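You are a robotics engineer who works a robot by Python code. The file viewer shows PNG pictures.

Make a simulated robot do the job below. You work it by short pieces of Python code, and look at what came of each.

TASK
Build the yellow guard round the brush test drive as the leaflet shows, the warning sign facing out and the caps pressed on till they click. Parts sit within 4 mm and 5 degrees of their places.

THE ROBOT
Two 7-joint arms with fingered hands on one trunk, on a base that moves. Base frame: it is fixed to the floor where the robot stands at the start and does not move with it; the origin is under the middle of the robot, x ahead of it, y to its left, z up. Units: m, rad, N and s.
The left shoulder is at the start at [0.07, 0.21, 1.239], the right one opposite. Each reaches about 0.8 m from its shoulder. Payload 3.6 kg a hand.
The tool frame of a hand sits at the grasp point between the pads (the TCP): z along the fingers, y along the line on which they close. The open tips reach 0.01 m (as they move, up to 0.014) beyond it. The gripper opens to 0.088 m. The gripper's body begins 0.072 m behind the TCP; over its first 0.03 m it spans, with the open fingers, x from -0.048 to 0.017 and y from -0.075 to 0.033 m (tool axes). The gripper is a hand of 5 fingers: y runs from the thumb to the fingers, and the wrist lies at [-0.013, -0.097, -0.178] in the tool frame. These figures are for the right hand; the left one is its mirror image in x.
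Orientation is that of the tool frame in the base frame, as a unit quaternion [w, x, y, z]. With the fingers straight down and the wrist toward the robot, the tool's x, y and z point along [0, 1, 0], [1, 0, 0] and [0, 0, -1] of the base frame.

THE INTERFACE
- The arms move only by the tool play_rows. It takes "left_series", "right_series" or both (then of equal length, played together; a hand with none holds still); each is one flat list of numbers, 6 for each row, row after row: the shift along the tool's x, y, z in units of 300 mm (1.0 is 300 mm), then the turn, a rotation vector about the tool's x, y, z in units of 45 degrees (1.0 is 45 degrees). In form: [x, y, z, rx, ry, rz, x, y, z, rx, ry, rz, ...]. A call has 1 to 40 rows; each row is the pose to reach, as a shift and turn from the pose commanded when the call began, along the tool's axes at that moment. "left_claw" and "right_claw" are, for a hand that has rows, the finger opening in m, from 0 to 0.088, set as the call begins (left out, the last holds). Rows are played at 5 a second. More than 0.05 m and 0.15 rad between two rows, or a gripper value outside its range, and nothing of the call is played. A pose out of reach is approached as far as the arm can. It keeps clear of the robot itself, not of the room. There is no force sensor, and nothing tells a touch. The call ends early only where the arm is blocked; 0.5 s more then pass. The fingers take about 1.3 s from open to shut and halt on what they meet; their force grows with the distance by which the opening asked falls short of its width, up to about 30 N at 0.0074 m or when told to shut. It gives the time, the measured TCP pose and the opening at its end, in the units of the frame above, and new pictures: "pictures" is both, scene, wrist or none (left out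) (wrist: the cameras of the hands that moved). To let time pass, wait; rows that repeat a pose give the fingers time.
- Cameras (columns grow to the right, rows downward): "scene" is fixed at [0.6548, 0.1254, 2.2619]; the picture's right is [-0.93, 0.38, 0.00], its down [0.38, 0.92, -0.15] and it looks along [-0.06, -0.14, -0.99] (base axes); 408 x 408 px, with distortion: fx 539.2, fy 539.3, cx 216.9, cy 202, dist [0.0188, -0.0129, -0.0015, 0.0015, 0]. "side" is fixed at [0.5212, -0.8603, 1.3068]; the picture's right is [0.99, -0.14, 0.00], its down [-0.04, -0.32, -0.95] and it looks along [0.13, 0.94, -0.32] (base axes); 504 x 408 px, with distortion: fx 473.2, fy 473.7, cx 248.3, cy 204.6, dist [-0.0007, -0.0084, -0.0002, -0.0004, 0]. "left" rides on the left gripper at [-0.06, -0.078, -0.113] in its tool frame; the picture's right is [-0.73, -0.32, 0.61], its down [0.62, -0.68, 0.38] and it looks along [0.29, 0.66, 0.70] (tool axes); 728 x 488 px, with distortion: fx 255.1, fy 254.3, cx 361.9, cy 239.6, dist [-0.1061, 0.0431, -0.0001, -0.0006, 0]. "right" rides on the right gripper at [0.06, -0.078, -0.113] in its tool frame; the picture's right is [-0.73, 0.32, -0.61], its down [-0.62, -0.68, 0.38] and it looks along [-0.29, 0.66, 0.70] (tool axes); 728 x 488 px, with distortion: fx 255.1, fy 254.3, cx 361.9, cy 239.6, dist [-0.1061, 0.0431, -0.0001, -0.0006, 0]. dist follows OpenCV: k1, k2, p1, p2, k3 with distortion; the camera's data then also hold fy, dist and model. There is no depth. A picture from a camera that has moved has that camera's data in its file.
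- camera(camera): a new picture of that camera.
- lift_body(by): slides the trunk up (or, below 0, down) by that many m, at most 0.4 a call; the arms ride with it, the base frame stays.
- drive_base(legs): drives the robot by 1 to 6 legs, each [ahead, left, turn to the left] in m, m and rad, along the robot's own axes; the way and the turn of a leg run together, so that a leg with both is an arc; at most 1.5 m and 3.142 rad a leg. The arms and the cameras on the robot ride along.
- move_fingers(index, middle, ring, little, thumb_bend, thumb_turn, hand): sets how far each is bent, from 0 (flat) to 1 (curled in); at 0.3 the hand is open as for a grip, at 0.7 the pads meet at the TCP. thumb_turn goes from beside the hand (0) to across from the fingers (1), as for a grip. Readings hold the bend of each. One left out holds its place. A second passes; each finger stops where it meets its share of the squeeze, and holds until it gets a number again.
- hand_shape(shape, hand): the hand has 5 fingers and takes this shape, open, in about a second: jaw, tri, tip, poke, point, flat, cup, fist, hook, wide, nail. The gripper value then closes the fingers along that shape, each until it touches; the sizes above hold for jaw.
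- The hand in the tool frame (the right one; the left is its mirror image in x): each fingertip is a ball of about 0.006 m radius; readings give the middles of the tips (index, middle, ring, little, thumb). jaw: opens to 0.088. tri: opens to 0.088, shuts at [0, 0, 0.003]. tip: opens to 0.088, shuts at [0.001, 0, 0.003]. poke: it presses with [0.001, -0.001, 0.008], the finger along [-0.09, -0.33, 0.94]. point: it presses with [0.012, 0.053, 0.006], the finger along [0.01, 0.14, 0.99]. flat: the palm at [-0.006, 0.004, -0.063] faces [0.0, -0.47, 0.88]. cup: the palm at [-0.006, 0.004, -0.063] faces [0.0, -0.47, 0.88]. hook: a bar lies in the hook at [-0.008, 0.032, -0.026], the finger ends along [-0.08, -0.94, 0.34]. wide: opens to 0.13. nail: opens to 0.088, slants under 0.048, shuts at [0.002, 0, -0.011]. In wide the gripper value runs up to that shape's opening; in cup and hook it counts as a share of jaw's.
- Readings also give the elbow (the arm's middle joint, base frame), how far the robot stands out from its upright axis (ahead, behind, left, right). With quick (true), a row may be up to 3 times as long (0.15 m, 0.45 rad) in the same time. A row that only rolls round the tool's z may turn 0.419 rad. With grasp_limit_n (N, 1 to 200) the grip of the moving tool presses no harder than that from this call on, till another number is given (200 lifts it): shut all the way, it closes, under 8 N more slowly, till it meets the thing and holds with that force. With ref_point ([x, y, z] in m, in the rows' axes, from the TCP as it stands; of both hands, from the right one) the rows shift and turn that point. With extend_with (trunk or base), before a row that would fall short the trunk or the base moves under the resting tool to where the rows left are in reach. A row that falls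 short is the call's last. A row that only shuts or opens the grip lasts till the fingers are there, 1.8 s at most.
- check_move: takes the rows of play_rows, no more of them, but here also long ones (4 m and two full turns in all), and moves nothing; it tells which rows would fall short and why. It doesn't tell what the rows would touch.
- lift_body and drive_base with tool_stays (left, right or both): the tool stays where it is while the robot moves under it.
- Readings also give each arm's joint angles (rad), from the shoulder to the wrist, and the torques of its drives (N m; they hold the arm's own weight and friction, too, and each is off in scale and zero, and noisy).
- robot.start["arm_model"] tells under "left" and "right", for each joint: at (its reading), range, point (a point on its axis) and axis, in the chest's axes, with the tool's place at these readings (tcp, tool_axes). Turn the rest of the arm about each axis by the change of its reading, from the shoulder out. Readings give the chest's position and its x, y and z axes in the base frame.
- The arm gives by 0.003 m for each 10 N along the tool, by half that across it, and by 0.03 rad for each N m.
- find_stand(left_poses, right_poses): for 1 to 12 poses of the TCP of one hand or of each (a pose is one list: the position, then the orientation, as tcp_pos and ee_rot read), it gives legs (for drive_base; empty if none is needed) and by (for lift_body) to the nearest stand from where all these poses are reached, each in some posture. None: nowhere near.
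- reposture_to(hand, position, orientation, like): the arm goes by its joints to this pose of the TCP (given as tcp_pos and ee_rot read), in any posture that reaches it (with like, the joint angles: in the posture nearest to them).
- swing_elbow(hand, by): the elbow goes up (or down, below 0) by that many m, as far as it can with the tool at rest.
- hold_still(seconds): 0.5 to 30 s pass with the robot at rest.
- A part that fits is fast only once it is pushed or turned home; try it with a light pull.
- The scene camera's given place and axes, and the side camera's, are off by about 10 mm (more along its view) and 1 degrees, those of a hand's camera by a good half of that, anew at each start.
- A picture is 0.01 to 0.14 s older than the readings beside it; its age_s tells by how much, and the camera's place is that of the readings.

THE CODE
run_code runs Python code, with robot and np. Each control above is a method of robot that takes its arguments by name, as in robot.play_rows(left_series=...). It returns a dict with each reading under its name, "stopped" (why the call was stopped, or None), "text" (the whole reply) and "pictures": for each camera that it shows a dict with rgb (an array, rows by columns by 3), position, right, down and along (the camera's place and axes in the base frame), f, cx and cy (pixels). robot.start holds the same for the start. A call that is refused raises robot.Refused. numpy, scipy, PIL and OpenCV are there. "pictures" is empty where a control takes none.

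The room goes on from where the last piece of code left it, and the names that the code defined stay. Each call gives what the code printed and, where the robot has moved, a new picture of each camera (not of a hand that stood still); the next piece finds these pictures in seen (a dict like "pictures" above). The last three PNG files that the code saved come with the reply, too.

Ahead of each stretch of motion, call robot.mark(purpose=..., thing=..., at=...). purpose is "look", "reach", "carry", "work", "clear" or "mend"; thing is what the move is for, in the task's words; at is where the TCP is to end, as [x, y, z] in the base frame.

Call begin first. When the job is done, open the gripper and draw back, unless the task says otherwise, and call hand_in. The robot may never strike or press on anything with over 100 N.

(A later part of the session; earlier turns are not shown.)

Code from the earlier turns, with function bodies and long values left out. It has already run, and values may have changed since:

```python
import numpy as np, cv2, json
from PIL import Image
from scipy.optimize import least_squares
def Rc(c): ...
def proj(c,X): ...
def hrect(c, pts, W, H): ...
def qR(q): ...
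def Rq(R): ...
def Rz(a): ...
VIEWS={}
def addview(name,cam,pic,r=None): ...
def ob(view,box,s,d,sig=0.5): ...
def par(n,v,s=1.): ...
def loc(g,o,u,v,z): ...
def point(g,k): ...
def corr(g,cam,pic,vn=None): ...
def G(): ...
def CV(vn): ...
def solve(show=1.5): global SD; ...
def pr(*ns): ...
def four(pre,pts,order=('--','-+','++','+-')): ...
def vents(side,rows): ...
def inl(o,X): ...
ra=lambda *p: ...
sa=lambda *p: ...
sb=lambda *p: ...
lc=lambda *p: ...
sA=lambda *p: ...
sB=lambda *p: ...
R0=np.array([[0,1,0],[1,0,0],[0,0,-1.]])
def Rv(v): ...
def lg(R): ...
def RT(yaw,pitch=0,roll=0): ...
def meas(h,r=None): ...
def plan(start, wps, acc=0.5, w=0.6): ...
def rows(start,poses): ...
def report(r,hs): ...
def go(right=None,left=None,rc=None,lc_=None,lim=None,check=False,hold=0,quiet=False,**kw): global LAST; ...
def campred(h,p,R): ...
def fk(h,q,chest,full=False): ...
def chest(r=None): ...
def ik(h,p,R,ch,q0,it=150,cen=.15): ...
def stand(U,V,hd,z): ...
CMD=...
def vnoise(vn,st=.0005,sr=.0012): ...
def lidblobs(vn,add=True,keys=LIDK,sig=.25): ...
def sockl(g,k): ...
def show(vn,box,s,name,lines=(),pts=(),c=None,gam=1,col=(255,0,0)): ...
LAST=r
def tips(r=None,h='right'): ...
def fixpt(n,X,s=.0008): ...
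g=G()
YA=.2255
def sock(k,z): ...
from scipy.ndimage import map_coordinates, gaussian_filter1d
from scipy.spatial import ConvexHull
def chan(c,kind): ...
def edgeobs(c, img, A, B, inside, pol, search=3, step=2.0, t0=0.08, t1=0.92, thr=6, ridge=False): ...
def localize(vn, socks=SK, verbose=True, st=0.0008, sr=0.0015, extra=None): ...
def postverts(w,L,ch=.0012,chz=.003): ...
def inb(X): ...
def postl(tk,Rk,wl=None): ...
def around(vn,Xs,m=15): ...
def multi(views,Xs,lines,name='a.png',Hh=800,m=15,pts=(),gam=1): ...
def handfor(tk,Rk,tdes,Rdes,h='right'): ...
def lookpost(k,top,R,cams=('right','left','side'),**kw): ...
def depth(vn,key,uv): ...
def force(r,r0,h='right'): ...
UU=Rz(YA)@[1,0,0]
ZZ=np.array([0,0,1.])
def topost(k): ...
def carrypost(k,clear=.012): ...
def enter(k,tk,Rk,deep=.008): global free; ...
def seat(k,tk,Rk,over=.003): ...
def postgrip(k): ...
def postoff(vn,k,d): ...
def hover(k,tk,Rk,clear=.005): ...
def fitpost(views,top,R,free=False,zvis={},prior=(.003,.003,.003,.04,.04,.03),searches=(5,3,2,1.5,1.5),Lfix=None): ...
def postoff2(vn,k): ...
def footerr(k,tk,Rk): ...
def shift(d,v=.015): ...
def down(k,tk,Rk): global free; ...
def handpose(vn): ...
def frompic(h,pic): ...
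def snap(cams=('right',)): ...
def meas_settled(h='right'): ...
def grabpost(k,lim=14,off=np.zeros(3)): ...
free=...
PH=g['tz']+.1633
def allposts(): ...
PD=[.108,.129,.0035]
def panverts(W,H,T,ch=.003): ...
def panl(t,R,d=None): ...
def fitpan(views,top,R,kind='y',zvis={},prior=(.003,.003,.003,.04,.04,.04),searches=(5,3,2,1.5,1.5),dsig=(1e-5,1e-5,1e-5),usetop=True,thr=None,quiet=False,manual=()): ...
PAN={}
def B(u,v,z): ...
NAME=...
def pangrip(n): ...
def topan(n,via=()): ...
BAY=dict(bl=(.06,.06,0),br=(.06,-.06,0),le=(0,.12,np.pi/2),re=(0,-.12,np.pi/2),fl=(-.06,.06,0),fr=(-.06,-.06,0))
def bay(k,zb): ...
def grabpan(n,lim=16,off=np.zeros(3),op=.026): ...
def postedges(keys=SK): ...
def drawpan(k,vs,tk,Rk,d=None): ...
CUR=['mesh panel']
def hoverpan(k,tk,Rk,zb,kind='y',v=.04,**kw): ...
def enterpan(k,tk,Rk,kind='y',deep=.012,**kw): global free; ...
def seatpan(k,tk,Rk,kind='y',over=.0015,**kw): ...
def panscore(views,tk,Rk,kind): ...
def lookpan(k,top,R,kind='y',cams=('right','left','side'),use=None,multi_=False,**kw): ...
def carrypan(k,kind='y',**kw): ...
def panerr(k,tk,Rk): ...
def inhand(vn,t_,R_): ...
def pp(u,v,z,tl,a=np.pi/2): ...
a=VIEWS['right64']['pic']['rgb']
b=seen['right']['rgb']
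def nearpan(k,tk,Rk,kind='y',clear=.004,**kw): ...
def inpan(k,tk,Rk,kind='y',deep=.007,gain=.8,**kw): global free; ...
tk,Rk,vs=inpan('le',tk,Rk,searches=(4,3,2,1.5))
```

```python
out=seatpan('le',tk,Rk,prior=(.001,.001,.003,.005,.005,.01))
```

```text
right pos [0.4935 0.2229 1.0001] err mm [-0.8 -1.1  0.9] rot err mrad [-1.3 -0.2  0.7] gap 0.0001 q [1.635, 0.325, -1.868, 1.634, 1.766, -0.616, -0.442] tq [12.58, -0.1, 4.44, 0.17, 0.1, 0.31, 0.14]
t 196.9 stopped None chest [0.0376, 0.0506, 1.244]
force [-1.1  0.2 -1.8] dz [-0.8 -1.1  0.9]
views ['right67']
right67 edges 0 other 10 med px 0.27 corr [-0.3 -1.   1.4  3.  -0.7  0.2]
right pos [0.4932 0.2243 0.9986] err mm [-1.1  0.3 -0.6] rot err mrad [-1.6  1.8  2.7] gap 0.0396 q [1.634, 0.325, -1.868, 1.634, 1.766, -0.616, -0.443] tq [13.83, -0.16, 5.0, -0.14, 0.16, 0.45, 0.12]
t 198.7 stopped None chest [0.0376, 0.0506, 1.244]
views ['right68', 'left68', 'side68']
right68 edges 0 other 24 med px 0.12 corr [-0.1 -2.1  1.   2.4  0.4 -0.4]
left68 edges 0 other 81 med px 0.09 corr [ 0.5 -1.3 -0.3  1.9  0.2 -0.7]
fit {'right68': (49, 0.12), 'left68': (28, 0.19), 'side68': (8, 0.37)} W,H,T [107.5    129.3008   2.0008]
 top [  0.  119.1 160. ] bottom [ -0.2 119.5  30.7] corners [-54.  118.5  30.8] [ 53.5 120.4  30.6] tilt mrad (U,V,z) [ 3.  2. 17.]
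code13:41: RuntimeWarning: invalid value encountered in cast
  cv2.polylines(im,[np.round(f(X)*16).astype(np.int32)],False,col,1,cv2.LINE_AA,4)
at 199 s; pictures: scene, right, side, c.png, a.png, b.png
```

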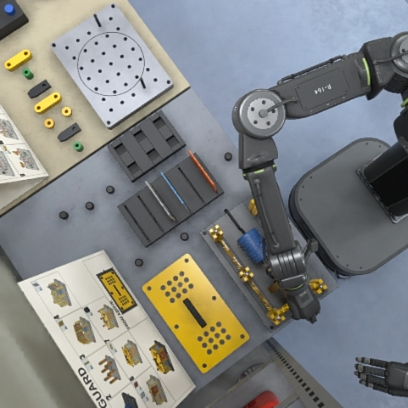

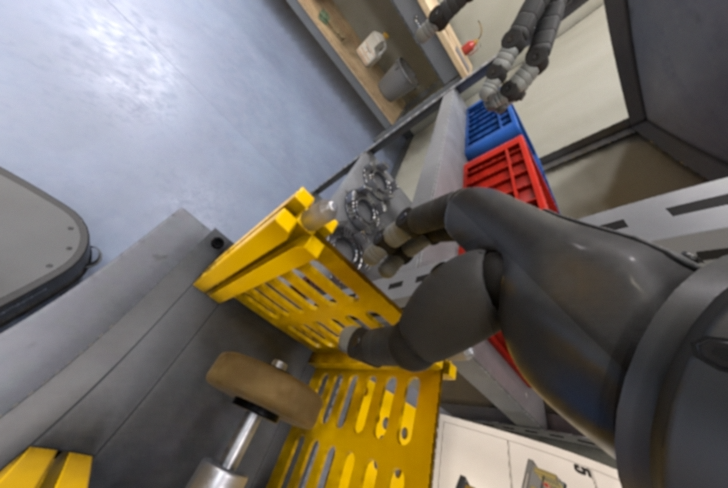

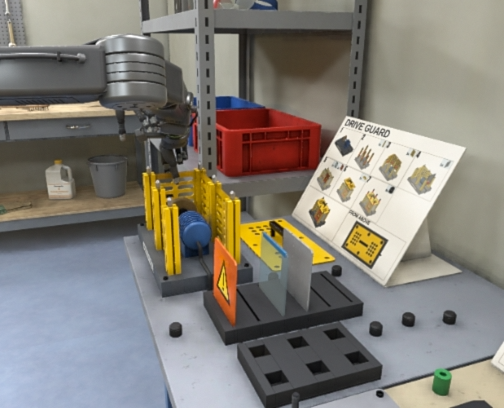

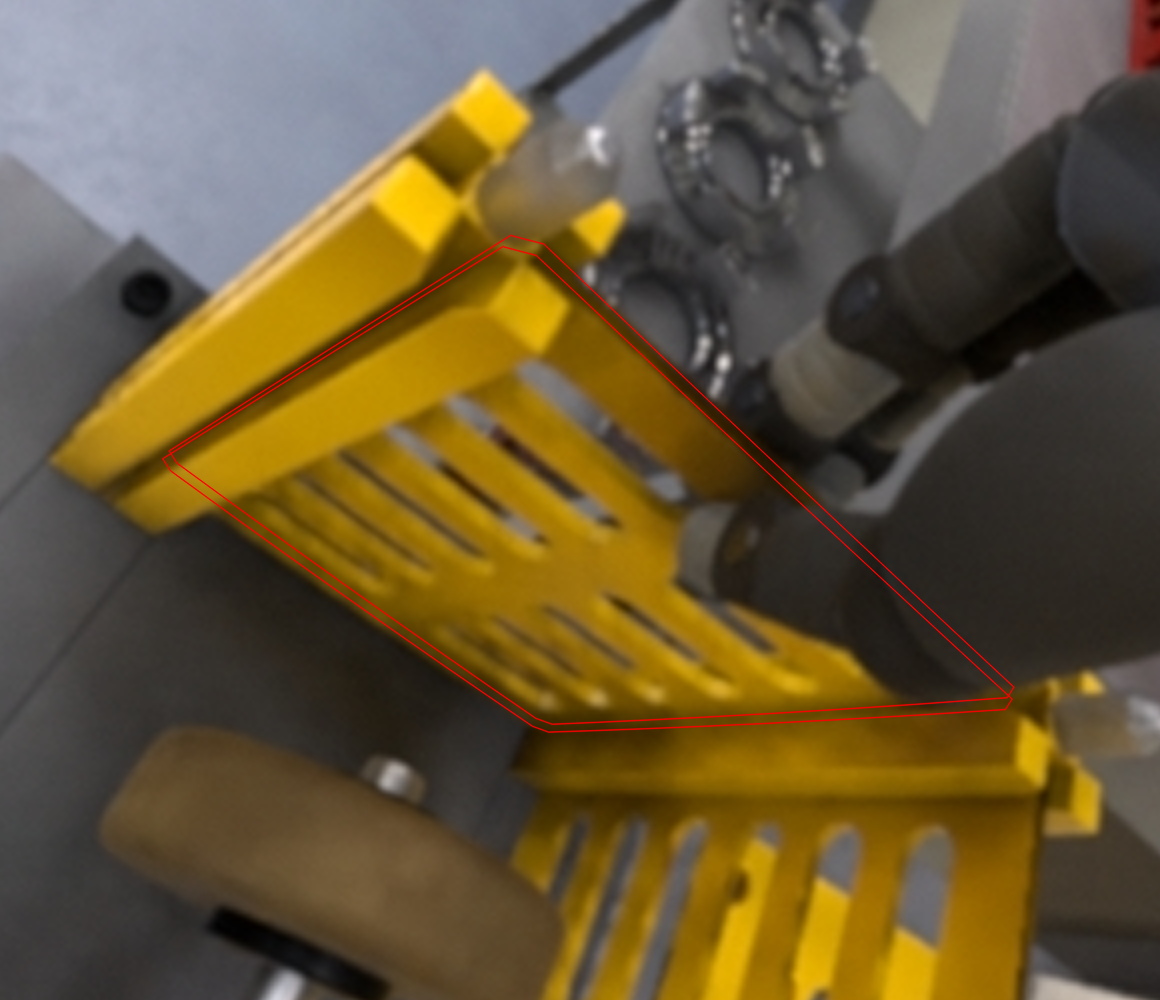

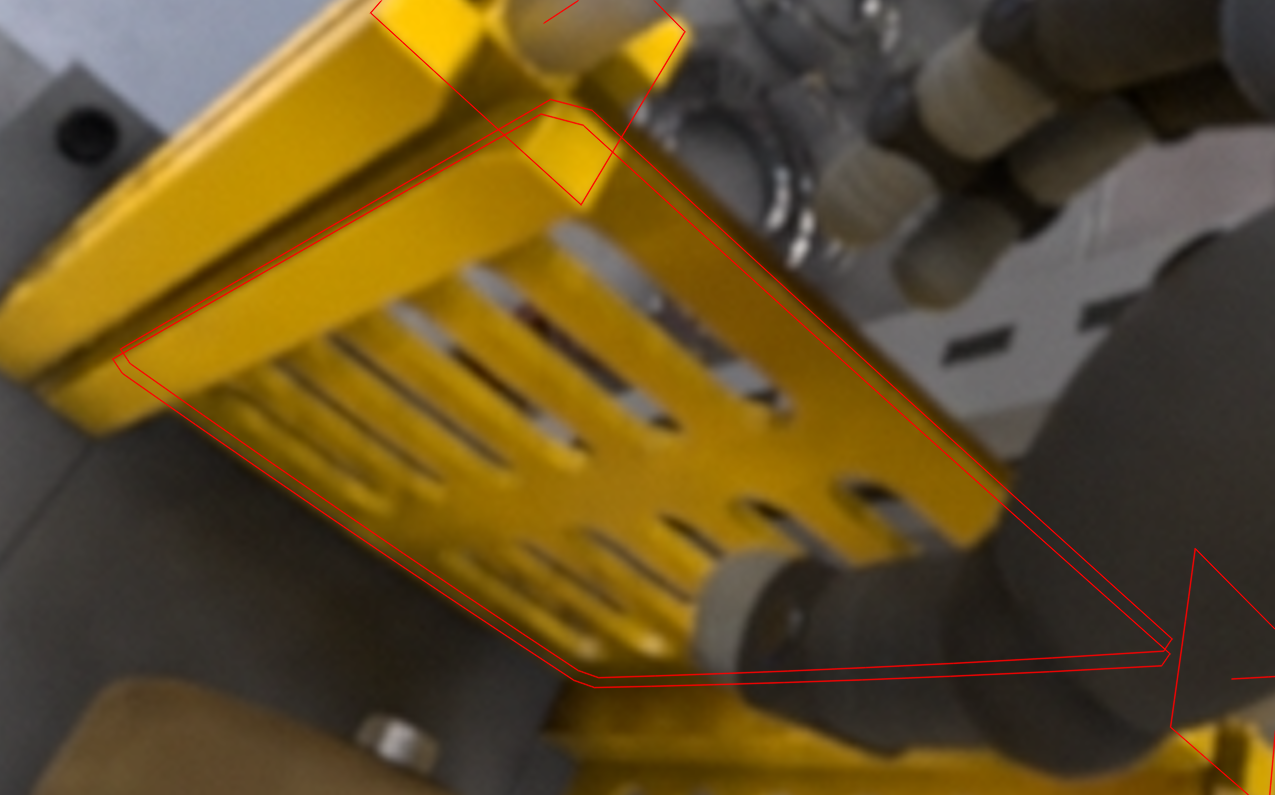

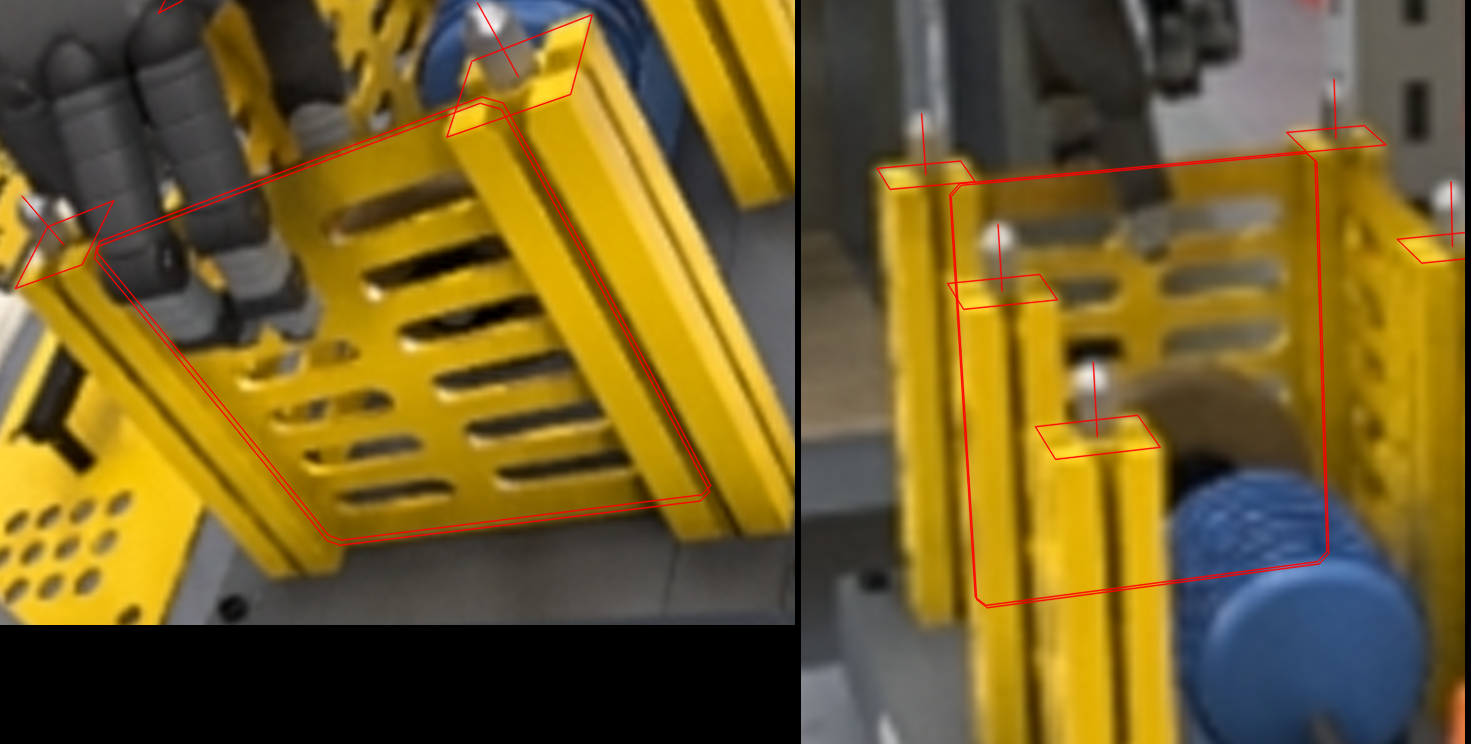

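```python
import inspect
CUR[0]=NAME['grey']
print(inb(pangrip('grey')),{k:inb(v[0]) for k,v in PAN.items()}, BAY)
vs=topan('grey')
```

```text
[ 125.9 -270.   123.5] {'sign': array([  -3.2, -270.2,  135.3]), 'm1': array([  40.2, -269.8,  129.5]), 'win': array([  83.8, -270. ,  131.8]), 'grey': array([ 127.2, -270.1,  133. ]), 'm2': array([ 160.2, -269.9,  132.3]), 'm3': array([ 204. , -270.2,  130.4])} {'bl': (0.06, 0.06, 0), 'br': (0.06, -0.06, 0), 'le': (0, 0.12, 1.5707963267948966), 're': (0, -0.12, 1.5707963267948966), 'fl': (-0.06, 0.06, 0), 'fr': (-0.06, -0.06, 0)}
21 rows every row is in reach
right fingertips at the last pose, as now bent (base frame): [[0.729, -0.119, 1.011], [0.732, -0.133, 1.012], [0.705, -0.153, 1.062], [0.706, -0.163, 1.068], [0.679, -0.138, 1.013]]
right pos [ 0.7047 -0.1329  1.0136] err mm [-0.4 -1.  -1.5] rot err mrad [ 0.   0.  -1.7] gap 0.0396 q [1.84, 0.923, -2.124, 1.532, 1.292, -0.714, 0.775] tq [12.49, -1.86, 5.08, -0.95, -0.17, 0.29, 0.15]
t 204.1 stopped None chest [0.0368, 0.05, 1.2424]
views ['right69']
at 204 s; pictures: scene, right, side, a.png
```

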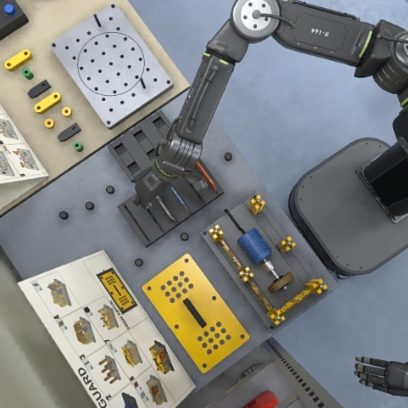

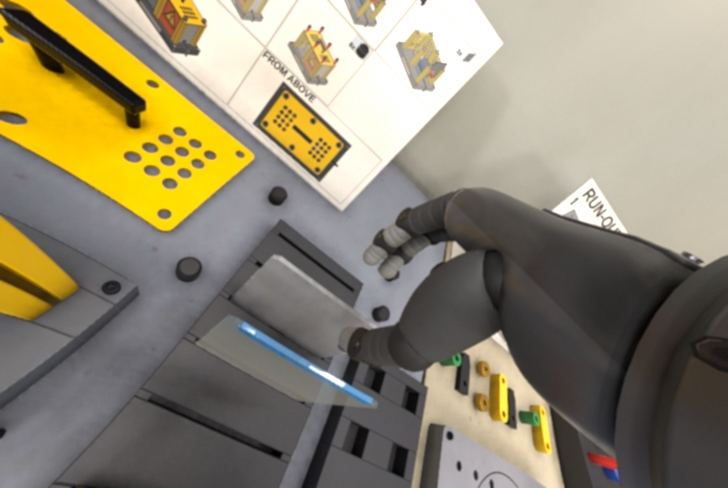

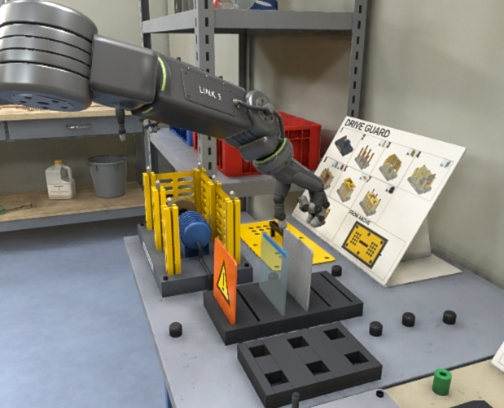

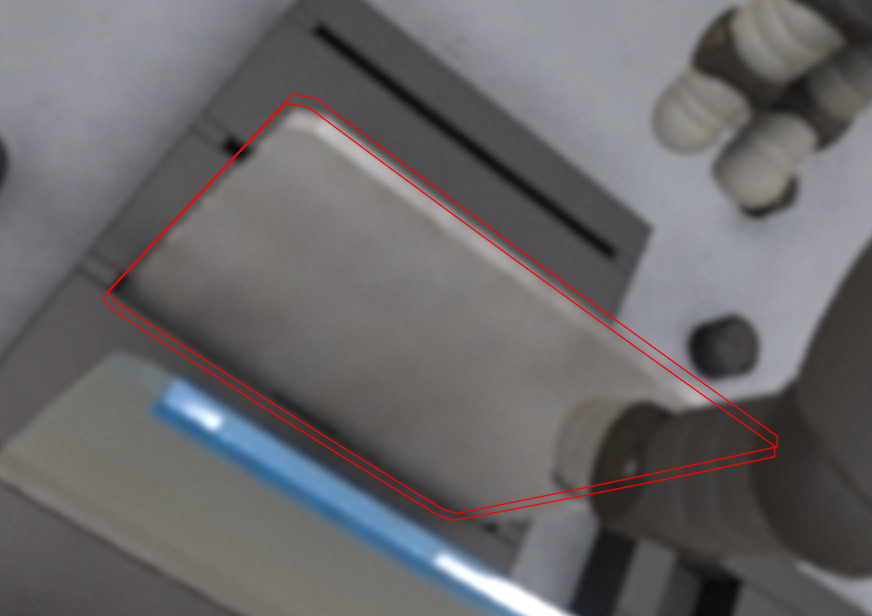

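```python
grabpan('grey',op=.026,off=-UU*.001)
```

```text
right pos [ 0.704  -0.132   0.9742] err mm [-0.4 -0.5 -0.9] rot err mrad [ 0.   0.  -1.7] gap 0.0268 q [1.752, 0.909, -2.126, 1.513, 1.204, -0.651, 0.845] tq [12.41, -1.18, 4.85, -0.74, -0.24, 0.4, 0.14]
t 205.5 stopped None chest [0.0369, 0.05, 1.2424]
right pos [ 0.704  -0.1322  0.9738] err mm [-0.4 -0.7 -1.3] rot err mrad [ 0.   0.  -1.7] gap 0.0009 q [1.751, 0.909, -2.126, 1.513, 1.203, -0.649, 0.845] tq [13.28, -1.24, 5.07, -0.77, -0.22, 0.36, 0.17]
t 207.6 stopped None chest [0.037, 0.0499, 1.2424]
[[0.0078, 0.0022, 0.0023], [-0.0084, 0.0026, 0.0028], [-0.0209, -0.0066, -0.0505], [-0.03, -0.0069, -0.0565], [0.0002, -0.0073, 0.0026]]
off target mm (U,V,z) [-0.2 -0.1 -1.3]
views ['right70', 'side70']
at 208 s; pictures: scene, right, side, c.png
```

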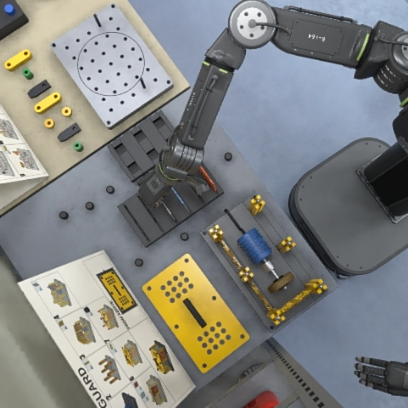

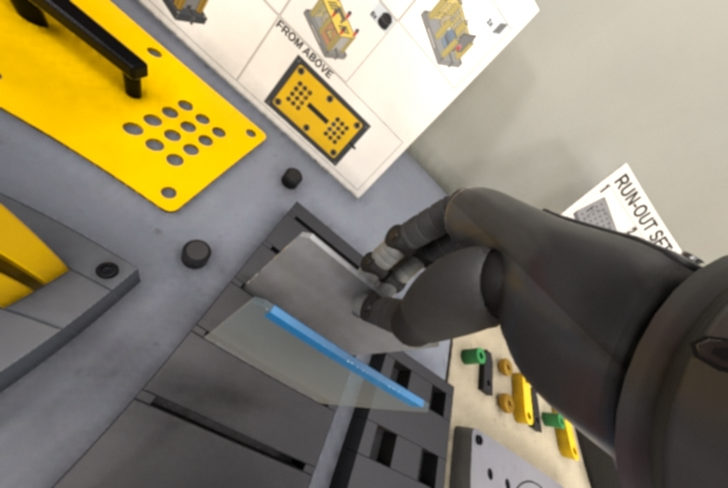

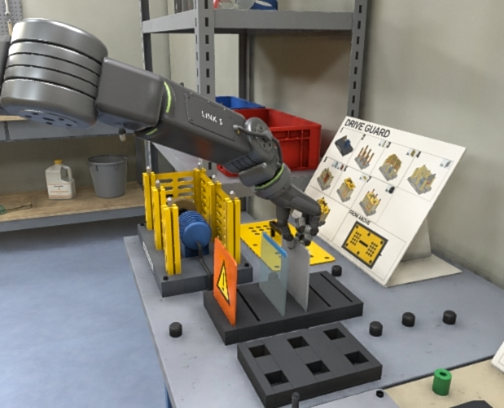

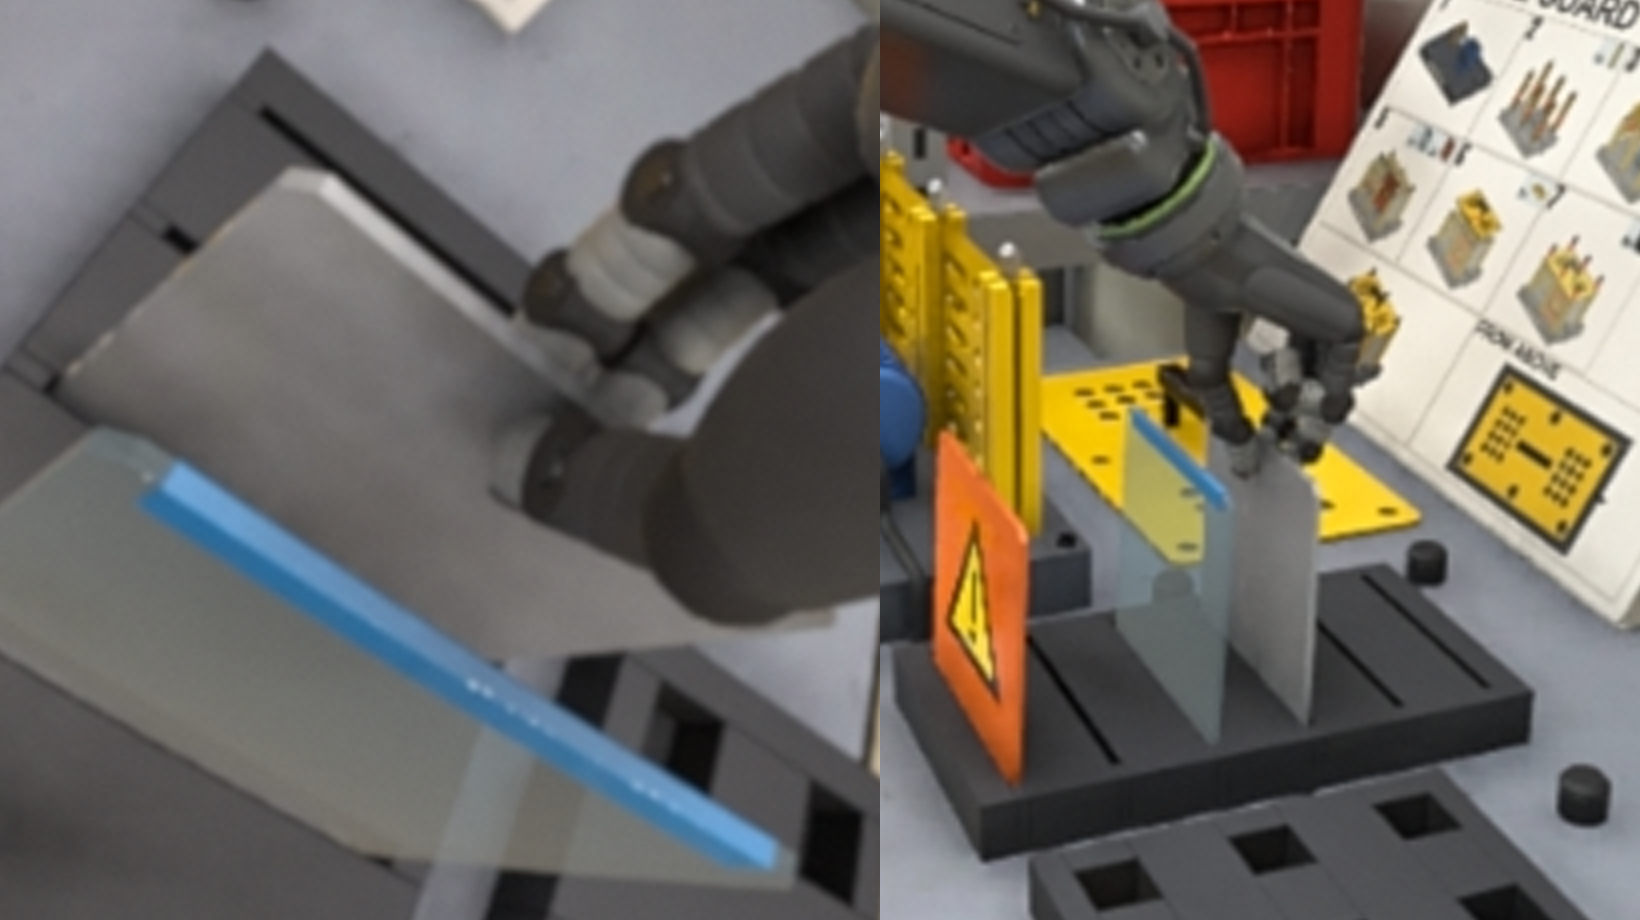

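```python
PD[:]=[.108,.1293,.003]
out=carrypan('re','l')
if out: tk,Rk,vs=out; panerr('re',tk,Rk)
```

```text
25 rows every row is in reach
right fingertips at the last pose, as now bent (base frame): [[0.539, -0.01, 1.156], [0.554, -0.004, 1.155], [0.571, -0.012, 1.208], [0.579, -0.011, 1.213], [0.55, -0.017, 1.155]]
right pos [ 0.547  -0.0102  1.159 ] err mm [-0.6 -0.   1. ] rot err mrad [ 1.4 -1.5 -5.6] gap 0.0002 q [1.801, 0.887, -1.62, 1.588, 2.342, -1.316, -1.063] tq [12.27, -1.1, 5.32, -0.46, 0.63, 0.33, 0.11]
t 213.2 stopped None chest [0.0373, 0.0493, 1.2401]
[[0.0082, 0.003, 0.0024], [-0.0084, 0.0026, 0.0028], [-0.021, -0.0035, -0.0547], [-0.031, -0.005, -0.0595], [0.0002, -0.0073, 0.0026]]
views ['right71', 'left71', 'side71']
right71 edges 0 other 59 med px 0.10 corr [-0.2 -2.8 -0.1  2.8  0.5 -0.5]
left71 edges 0 other 81 med px 0.11 corr [ 0.1  0.4 -1.5  0.3  0.2  0.7]
scores [1122, 1144, 1144, 883, 1138, 1144, 496, 458, 878]
fit {'right71': (97, 0.24), 'left71': (39, 0.33), 'side71': (56, 0.3)} W,H,T [108.001  129.2996   2.9998]
 top [  -1.  -119.3  316.9] bottom [  -0.8 -114.4  187.7] corners [ -54.6 -118.8  187.4] [  53. -110.  188.] tilt mrad (U,V,z) [38. -3. 81.]
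bottom error across, along mm [5.6 0.8] tilt [ -3. -38.  81.]
at 213 s; pictures: scene, right, side, a.png, b.png
```

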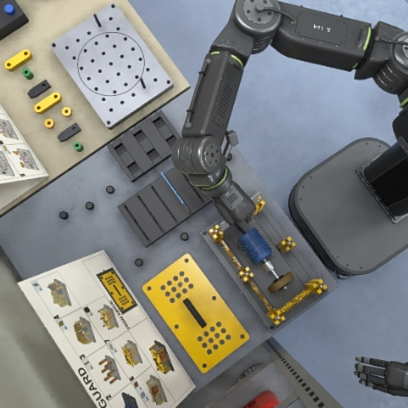

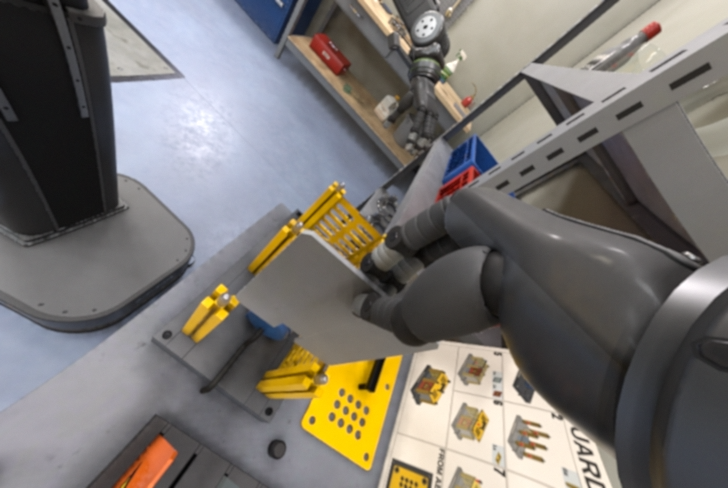

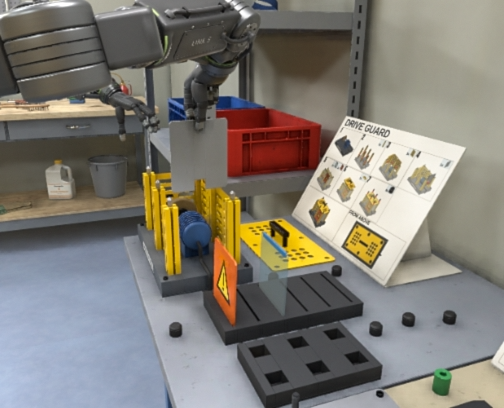

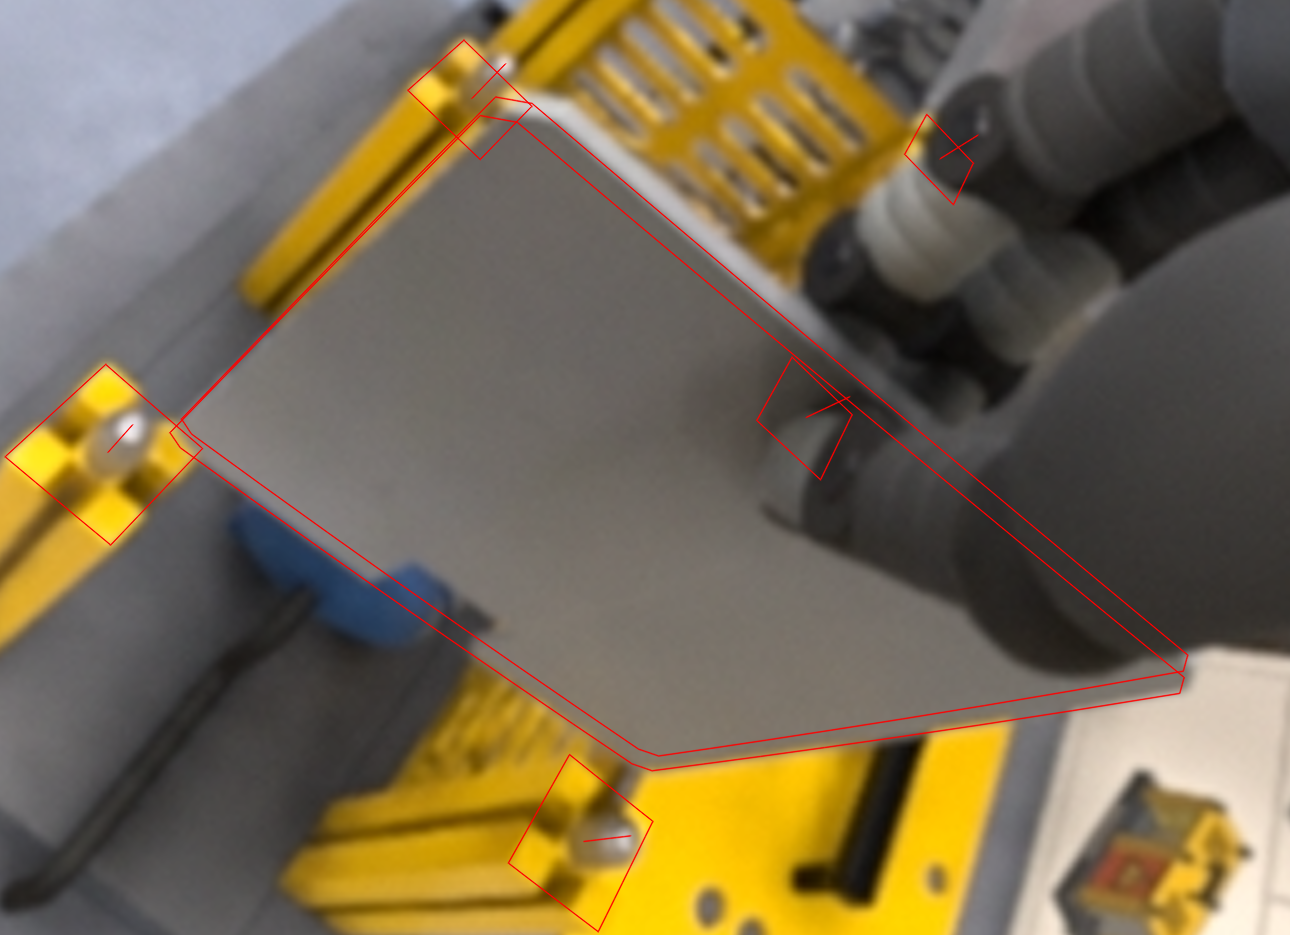

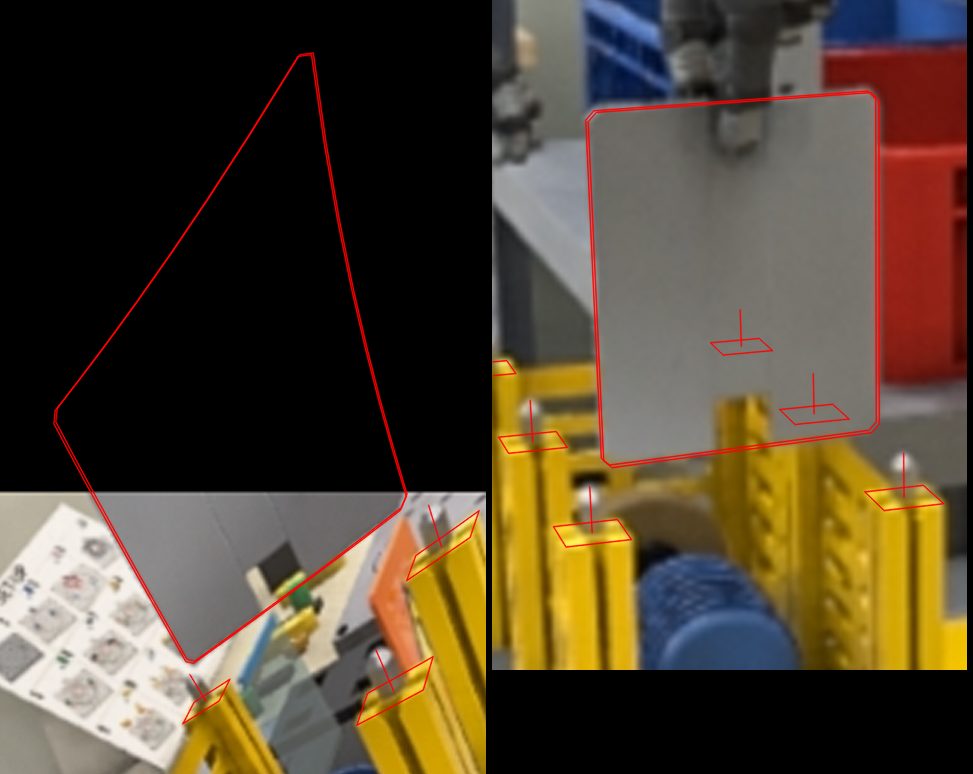

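```python
box=(225,215,445,380)
show('right71',box,6,'a.png')
a=show('right71',(285,220,335,260),16,None); b=show('right71',(225,275,275,315),16,None); c_=show('right71',(305,340,355,380),16,None); d_=show('right71',(400,320,450,360),16,None)
Image.fromarray(np.vstack([np.hstack([a,b]),np.hstack([c_,d_])])).save('b.png')
```

```text
at 213 s; pictures: a.png, b.png
```

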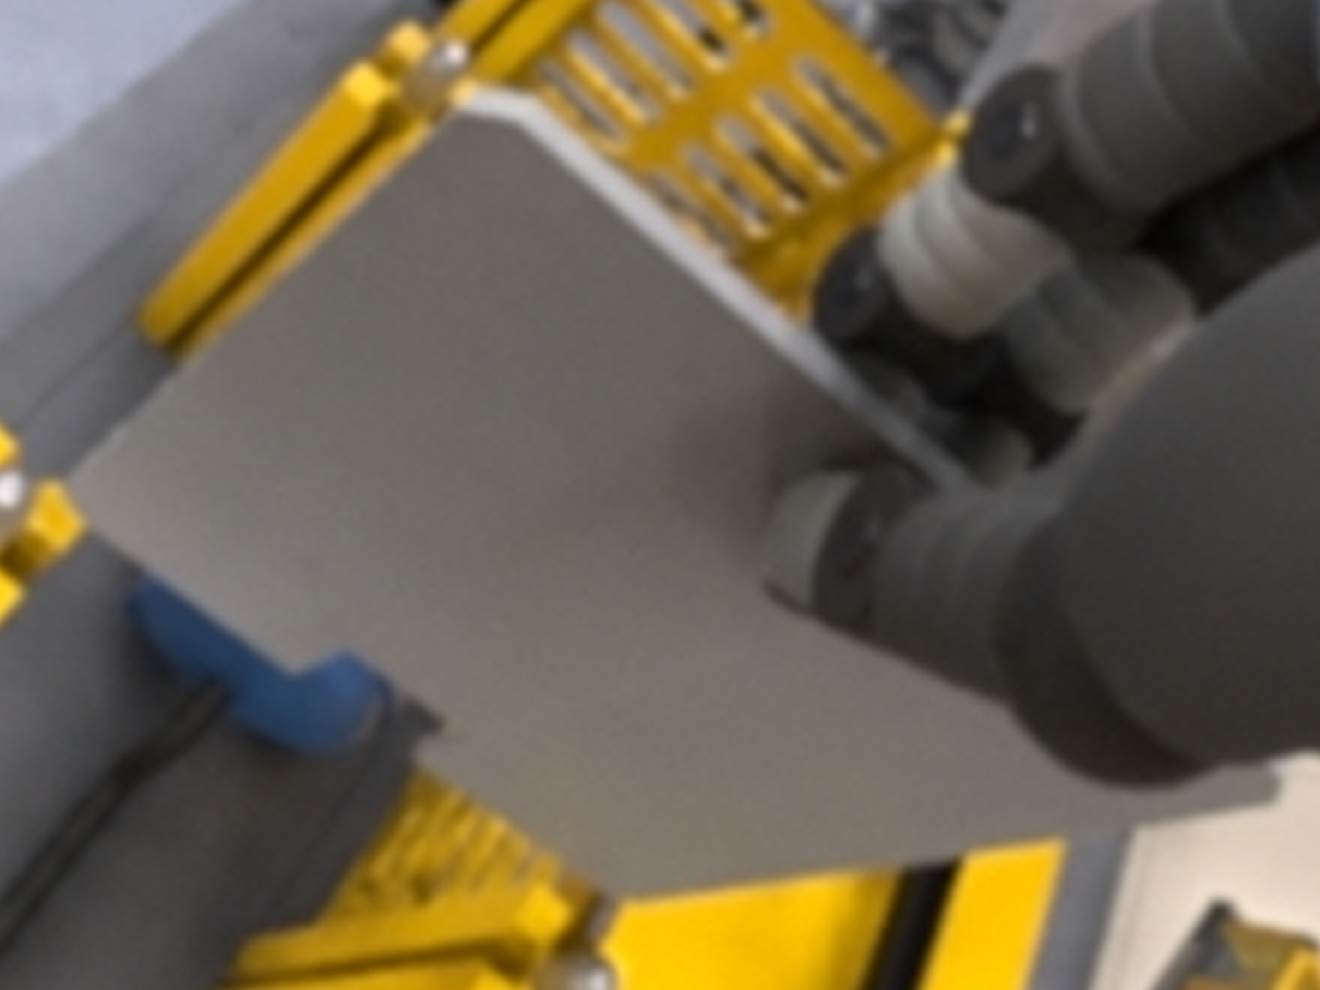

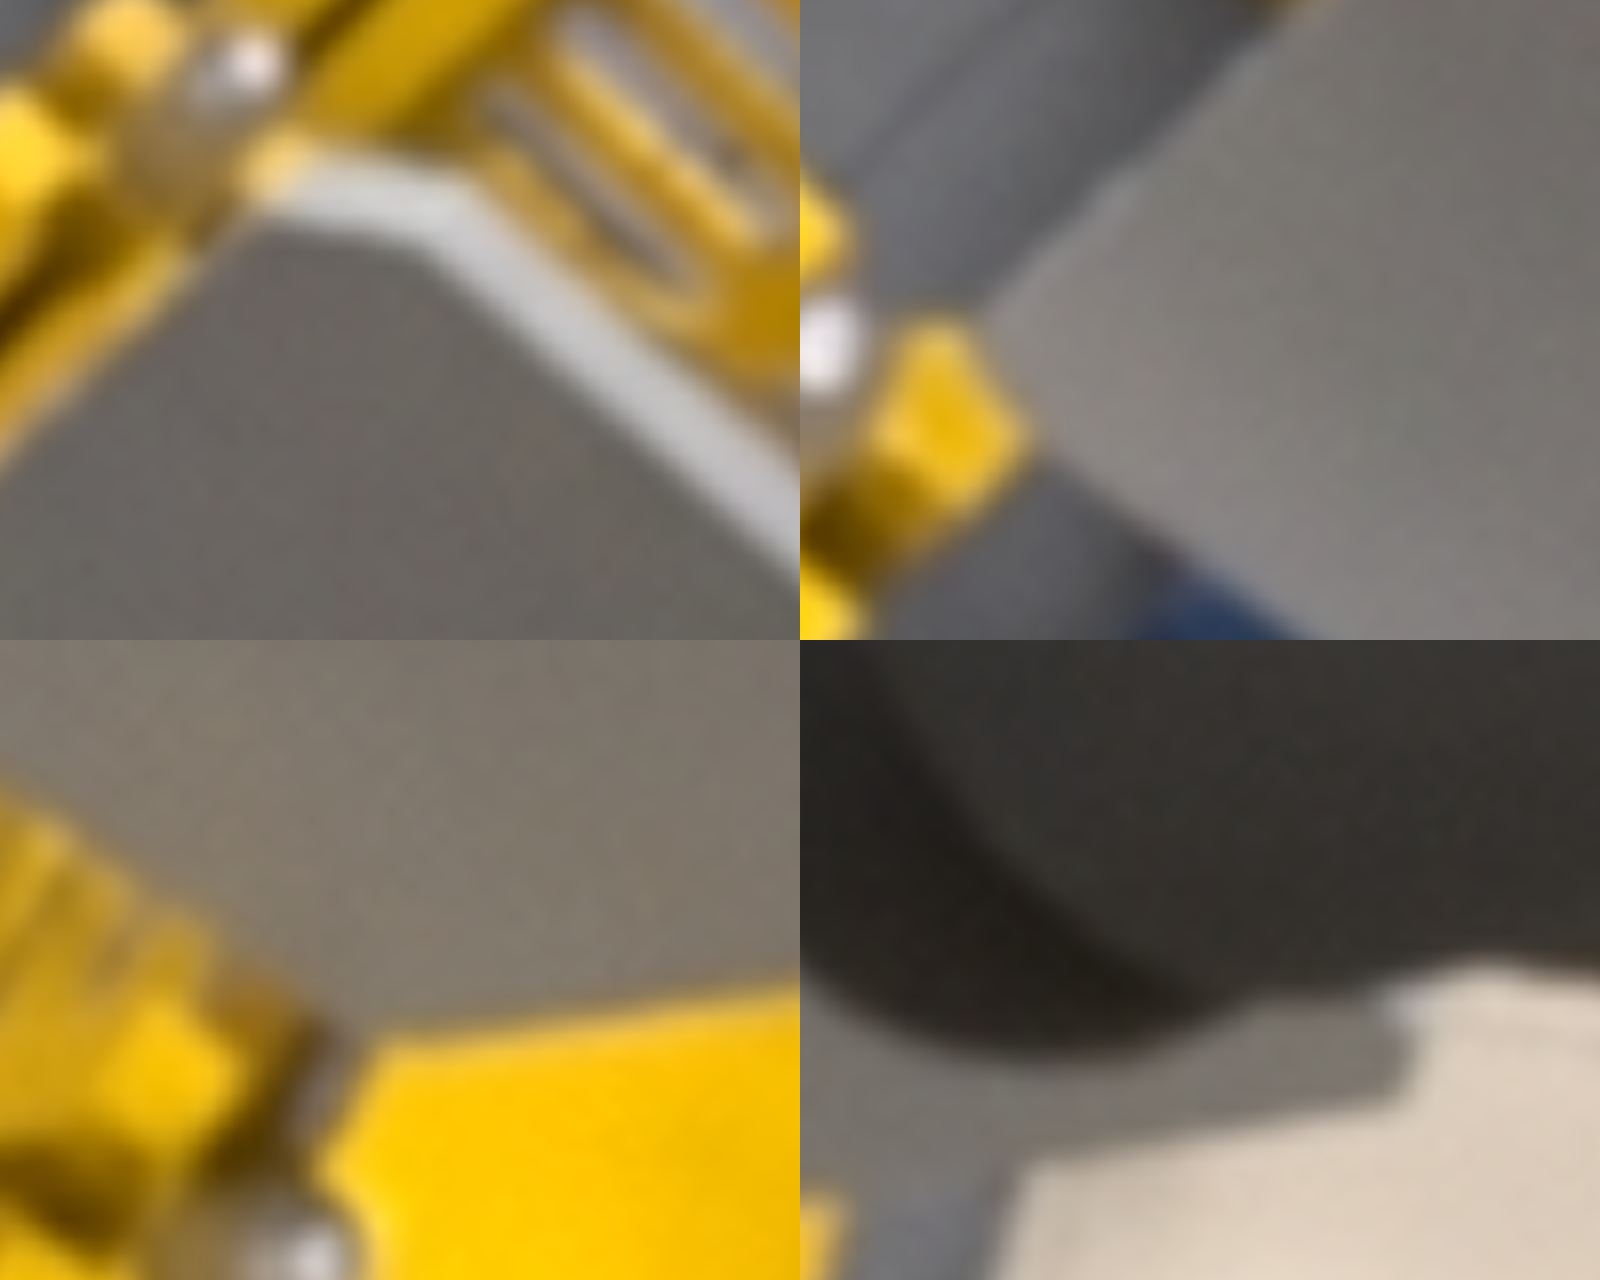

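```python
CH=[.005]
def panverts(W,H,T,ch=None):
    ch=ch or CH[0]
    o=[(-W/2+ch,0),(W/2-ch,0),(W/2,-ch),(W/2,-H+ch),(W/2-ch,-H),(-W/2+ch,-H),(-W/2,-H+ch),(-W/2,-ch)]
    return np.array([[s*T/2,v,z] for s in(-1,1) for v,z in o])
def cedge(c,A,B_,inside,search,step=3.,t0=.04,t1=.96,thr=4):
    img=c['rgb'].astype(np.float32); A=np.array(A);B_=np.array(B_)
    if min((A-c['position'])@c['along'],(B_-c['position'])@c['along'])<.02: return []
    l=np.linalg.norm(np.diff(proj(c,[A,B_]),axis=0))*(t1-t0); n=int(np.clip(l/step,2,40)); ts=np.linspace(t0,t1,n)
    X=A+ts[:,None]*(B_-A); u=proj(c,X); tg=proj(c,X+1e-3*(B_-A))-u; tg/=np.linalg.norm(tg,axis=1)[:,None]; nn=np.c_[-tg[:,1],tg[:,0]]
    if (proj(c,inside)[0]-u[n//2])@nn[n//2]>0: nn=-nn
    s=np.arange(-search-1.5,search+1.51,.25); out=[]; H,W=img.shape[:2]
    for t,uu,n_,t_ in zip(ts,u,nn,tg):
        if not(search+2<uu[0]<W-search-3 and search+2<uu[1]<H-search-3): continue
        P=np.array([np.mean([map_coordinates(img[...,ch],[uu[1]+s*n_[1]+k*t_[1],uu[0]+s*n_[0]+k*t_[0]],order=1) for k in(-1,0,1)],0) for ch in range(3)])
        gr=np.sqrt(((gaussian_filter1d(P,2,axis=1,order=1,mode='nearest')*4)**2).mean(0))
        i=6+np.argmax(gr[6:-6])
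        if gr[i]<thr or i==6 or i==len(s)-7: continue
        dd=.5*(gr[i-1]-gr[i+1])/(gr[i-1]-2*gr[i]+gr[i+1]-1e-9)
        out.append((t,uu+n_*(s[i]+.25*dd),n_,gr[i]))
    return out
_fitpan_old=fitpan
def fitsolid(views,top,R,kind='c',prior=(.003,.003,.003,.04,.04,.04),searches=(5,3,2,1.5,1.5),dsig=(1e-5,1e-5,1e-5),quiet=False,manual=(),thr=4,zvis={},neartop=True,**kw):
    x=np.r_[np.zeros(6),PD]; top0=np.array(top,float); R0_=R.copy(); I=np.eye(16); CC={vn:CV(vn) for vn in views}
    for se in searches:
        Rk=Rv(x[3:6])@R0_; tk=top0+x[:3]; D=[]
        for vn in views:
            c=CC[vn]; W=panverts(*x[6:])@Rk.T+tk; cam=VIEWS[vn]['cam']; sv=se*(1 if cam in('left','right') else .6); z0,z1=zvis.get(cam,(0,2))
            und=(W-c['position'])@Rc(c); hv=ConvexHull(und[:,:2]/und[:,2:]).vertices
            for i,j in zip(hv,np.roll(hv,-1)):
                if np.linalg.norm(W[i]-W[j])<.02: continue
                istop=(i%8 in(0,1) and j%8 in(0,1)); isbot=(i%8 in(4,5) and j%8 in(4,5))
                if istop and cam=='right':
                    if not neartop: continue
                    o=0 if (c['position']-tk)@Rk[:,0]<0 else 8
                    for t,uv,n,s in edgeobs(c,chan(c,'l'),W[o],W[o+1],W.mean(0),-1,sv,step=3,t0=.03,t1=.97,thr=12):
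                        D.append((vn,I[o]*(1-t)+I[o+1]*t,uv,n,.5))
                    continue
                for t,uv,n,s in cedge(c,W[i],W[j],W.mean(0),sv,thr=thr):
                    if (istop or (isbot and CUR[0].startswith('grey'))) and .35<t<.65: continue
                    if z0<(W[i]+t*(W[j]-W[i]))[2]<z1: D.append((vn,I[i]*(1-t)+I[j]*t,uv,n,.5))
        D+=list(manual)
        DD={vn:[np.array([d[k] for d in D if d[0]==vn]) for k in(1,2,3,4)] for vn in views}
        def res(x,raw=False):
            W=panverts(*x[6:])@(Rv(x[3:6])@R0_).T+top0+x[:3]; o={}
            for vn,(M,U,N,S) in DD.items():
                if len(M): o[vn]=((proj(CC[vn],M@W)-U)*N).sum(1)/(1 if raw else S)
            if raw: return o
            e=np.concatenate(list(o.values())); k=max(1.5,se*.8)
            return np.r_[e/(1+(e/k)**2)**.4,x[:6]/prior,(x[6:]-PD)/np.array(dsig)]
        s=least_squares(res,x,x_scale=[1e-3]*3+[1e-2]*3+[1e-3]*3); x=s.x
    Rk=Rv(x[3:6])@R0_; tk=top0+x[:3]
    if not quiet:
        print('fit',{vn:(len(e),round(float(np.median(np.abs(e))),2)) for vn,e in res(x,True).items()},'W,H,T',x[6:]*1e3)
        Rn=Rz(YA+np.round(lg(Rk@Rz(-YA))[2]/(np.pi/2))*np.pi/2)
        print(' top',inb(tk),'bottom',inb(tk+Rk@[0,0,-x[7]]),'corners',inb(tk+Rk@[0,x[6]/2,-x[7]]),inb(tk+Rk@[0,-x[6]/2,-x[7]]),'tilt mrad (U,V,z)',np.round(Rz(-YA)@lg(Rk@Rn.T)*1e3))
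    return tk,Rk,x[6:]
def fitpan(views,top,R,kind='y',**kw):
    return fitsolid(views,top,R,kind,**kw) if kind in'cl' else _fitpan_old(views,top,R,kind,**kw)
t1,R1,d=fitpan(vs,tk,Rk,'c',searches=(5,3,2,1.5,1.5))
t1,R1,d=fitpan(vs,t1,R1,'c',searches=(2,1.5,1.5),dsig=(.002,.002,1e-5))
drawpan('re',vs,t1,R1,d); panerr('re',t1,R1)
```

```text
fit {'right71': (91, 0.14), 'left71': (36, 0.16), 'side71': (53, 0.31)} W,H,T [108.0003 129.3009   3.0004]
 top [   0.9 -117.   317.3] bottom [  -1.1 -114.7  188. ] corners [ -55.  -118.8  188.8] [  52.7 -110.6  187.3] tilt mrad (U,V,z) [18. 15. 76.]
fit {'right71': (90, 0.09), 'left71': (36, 0.11), 'side71': (57, 0.22)} W,H,T [108.1156 130.587    3.0002]
 top [   0.6 -117.7  318.3] bottom [  -1.  -114.6  187.7] corners [ -54.9 -118.8  188.3] [  52.9 -110.3  187.2] tilt mrad (U,V,z) [24. 11. 79.]
bottom error across, along mm [5.4 1. ] tilt [ 11. -24.  79.]
at 213 s; pictures: a.png, b.png
```

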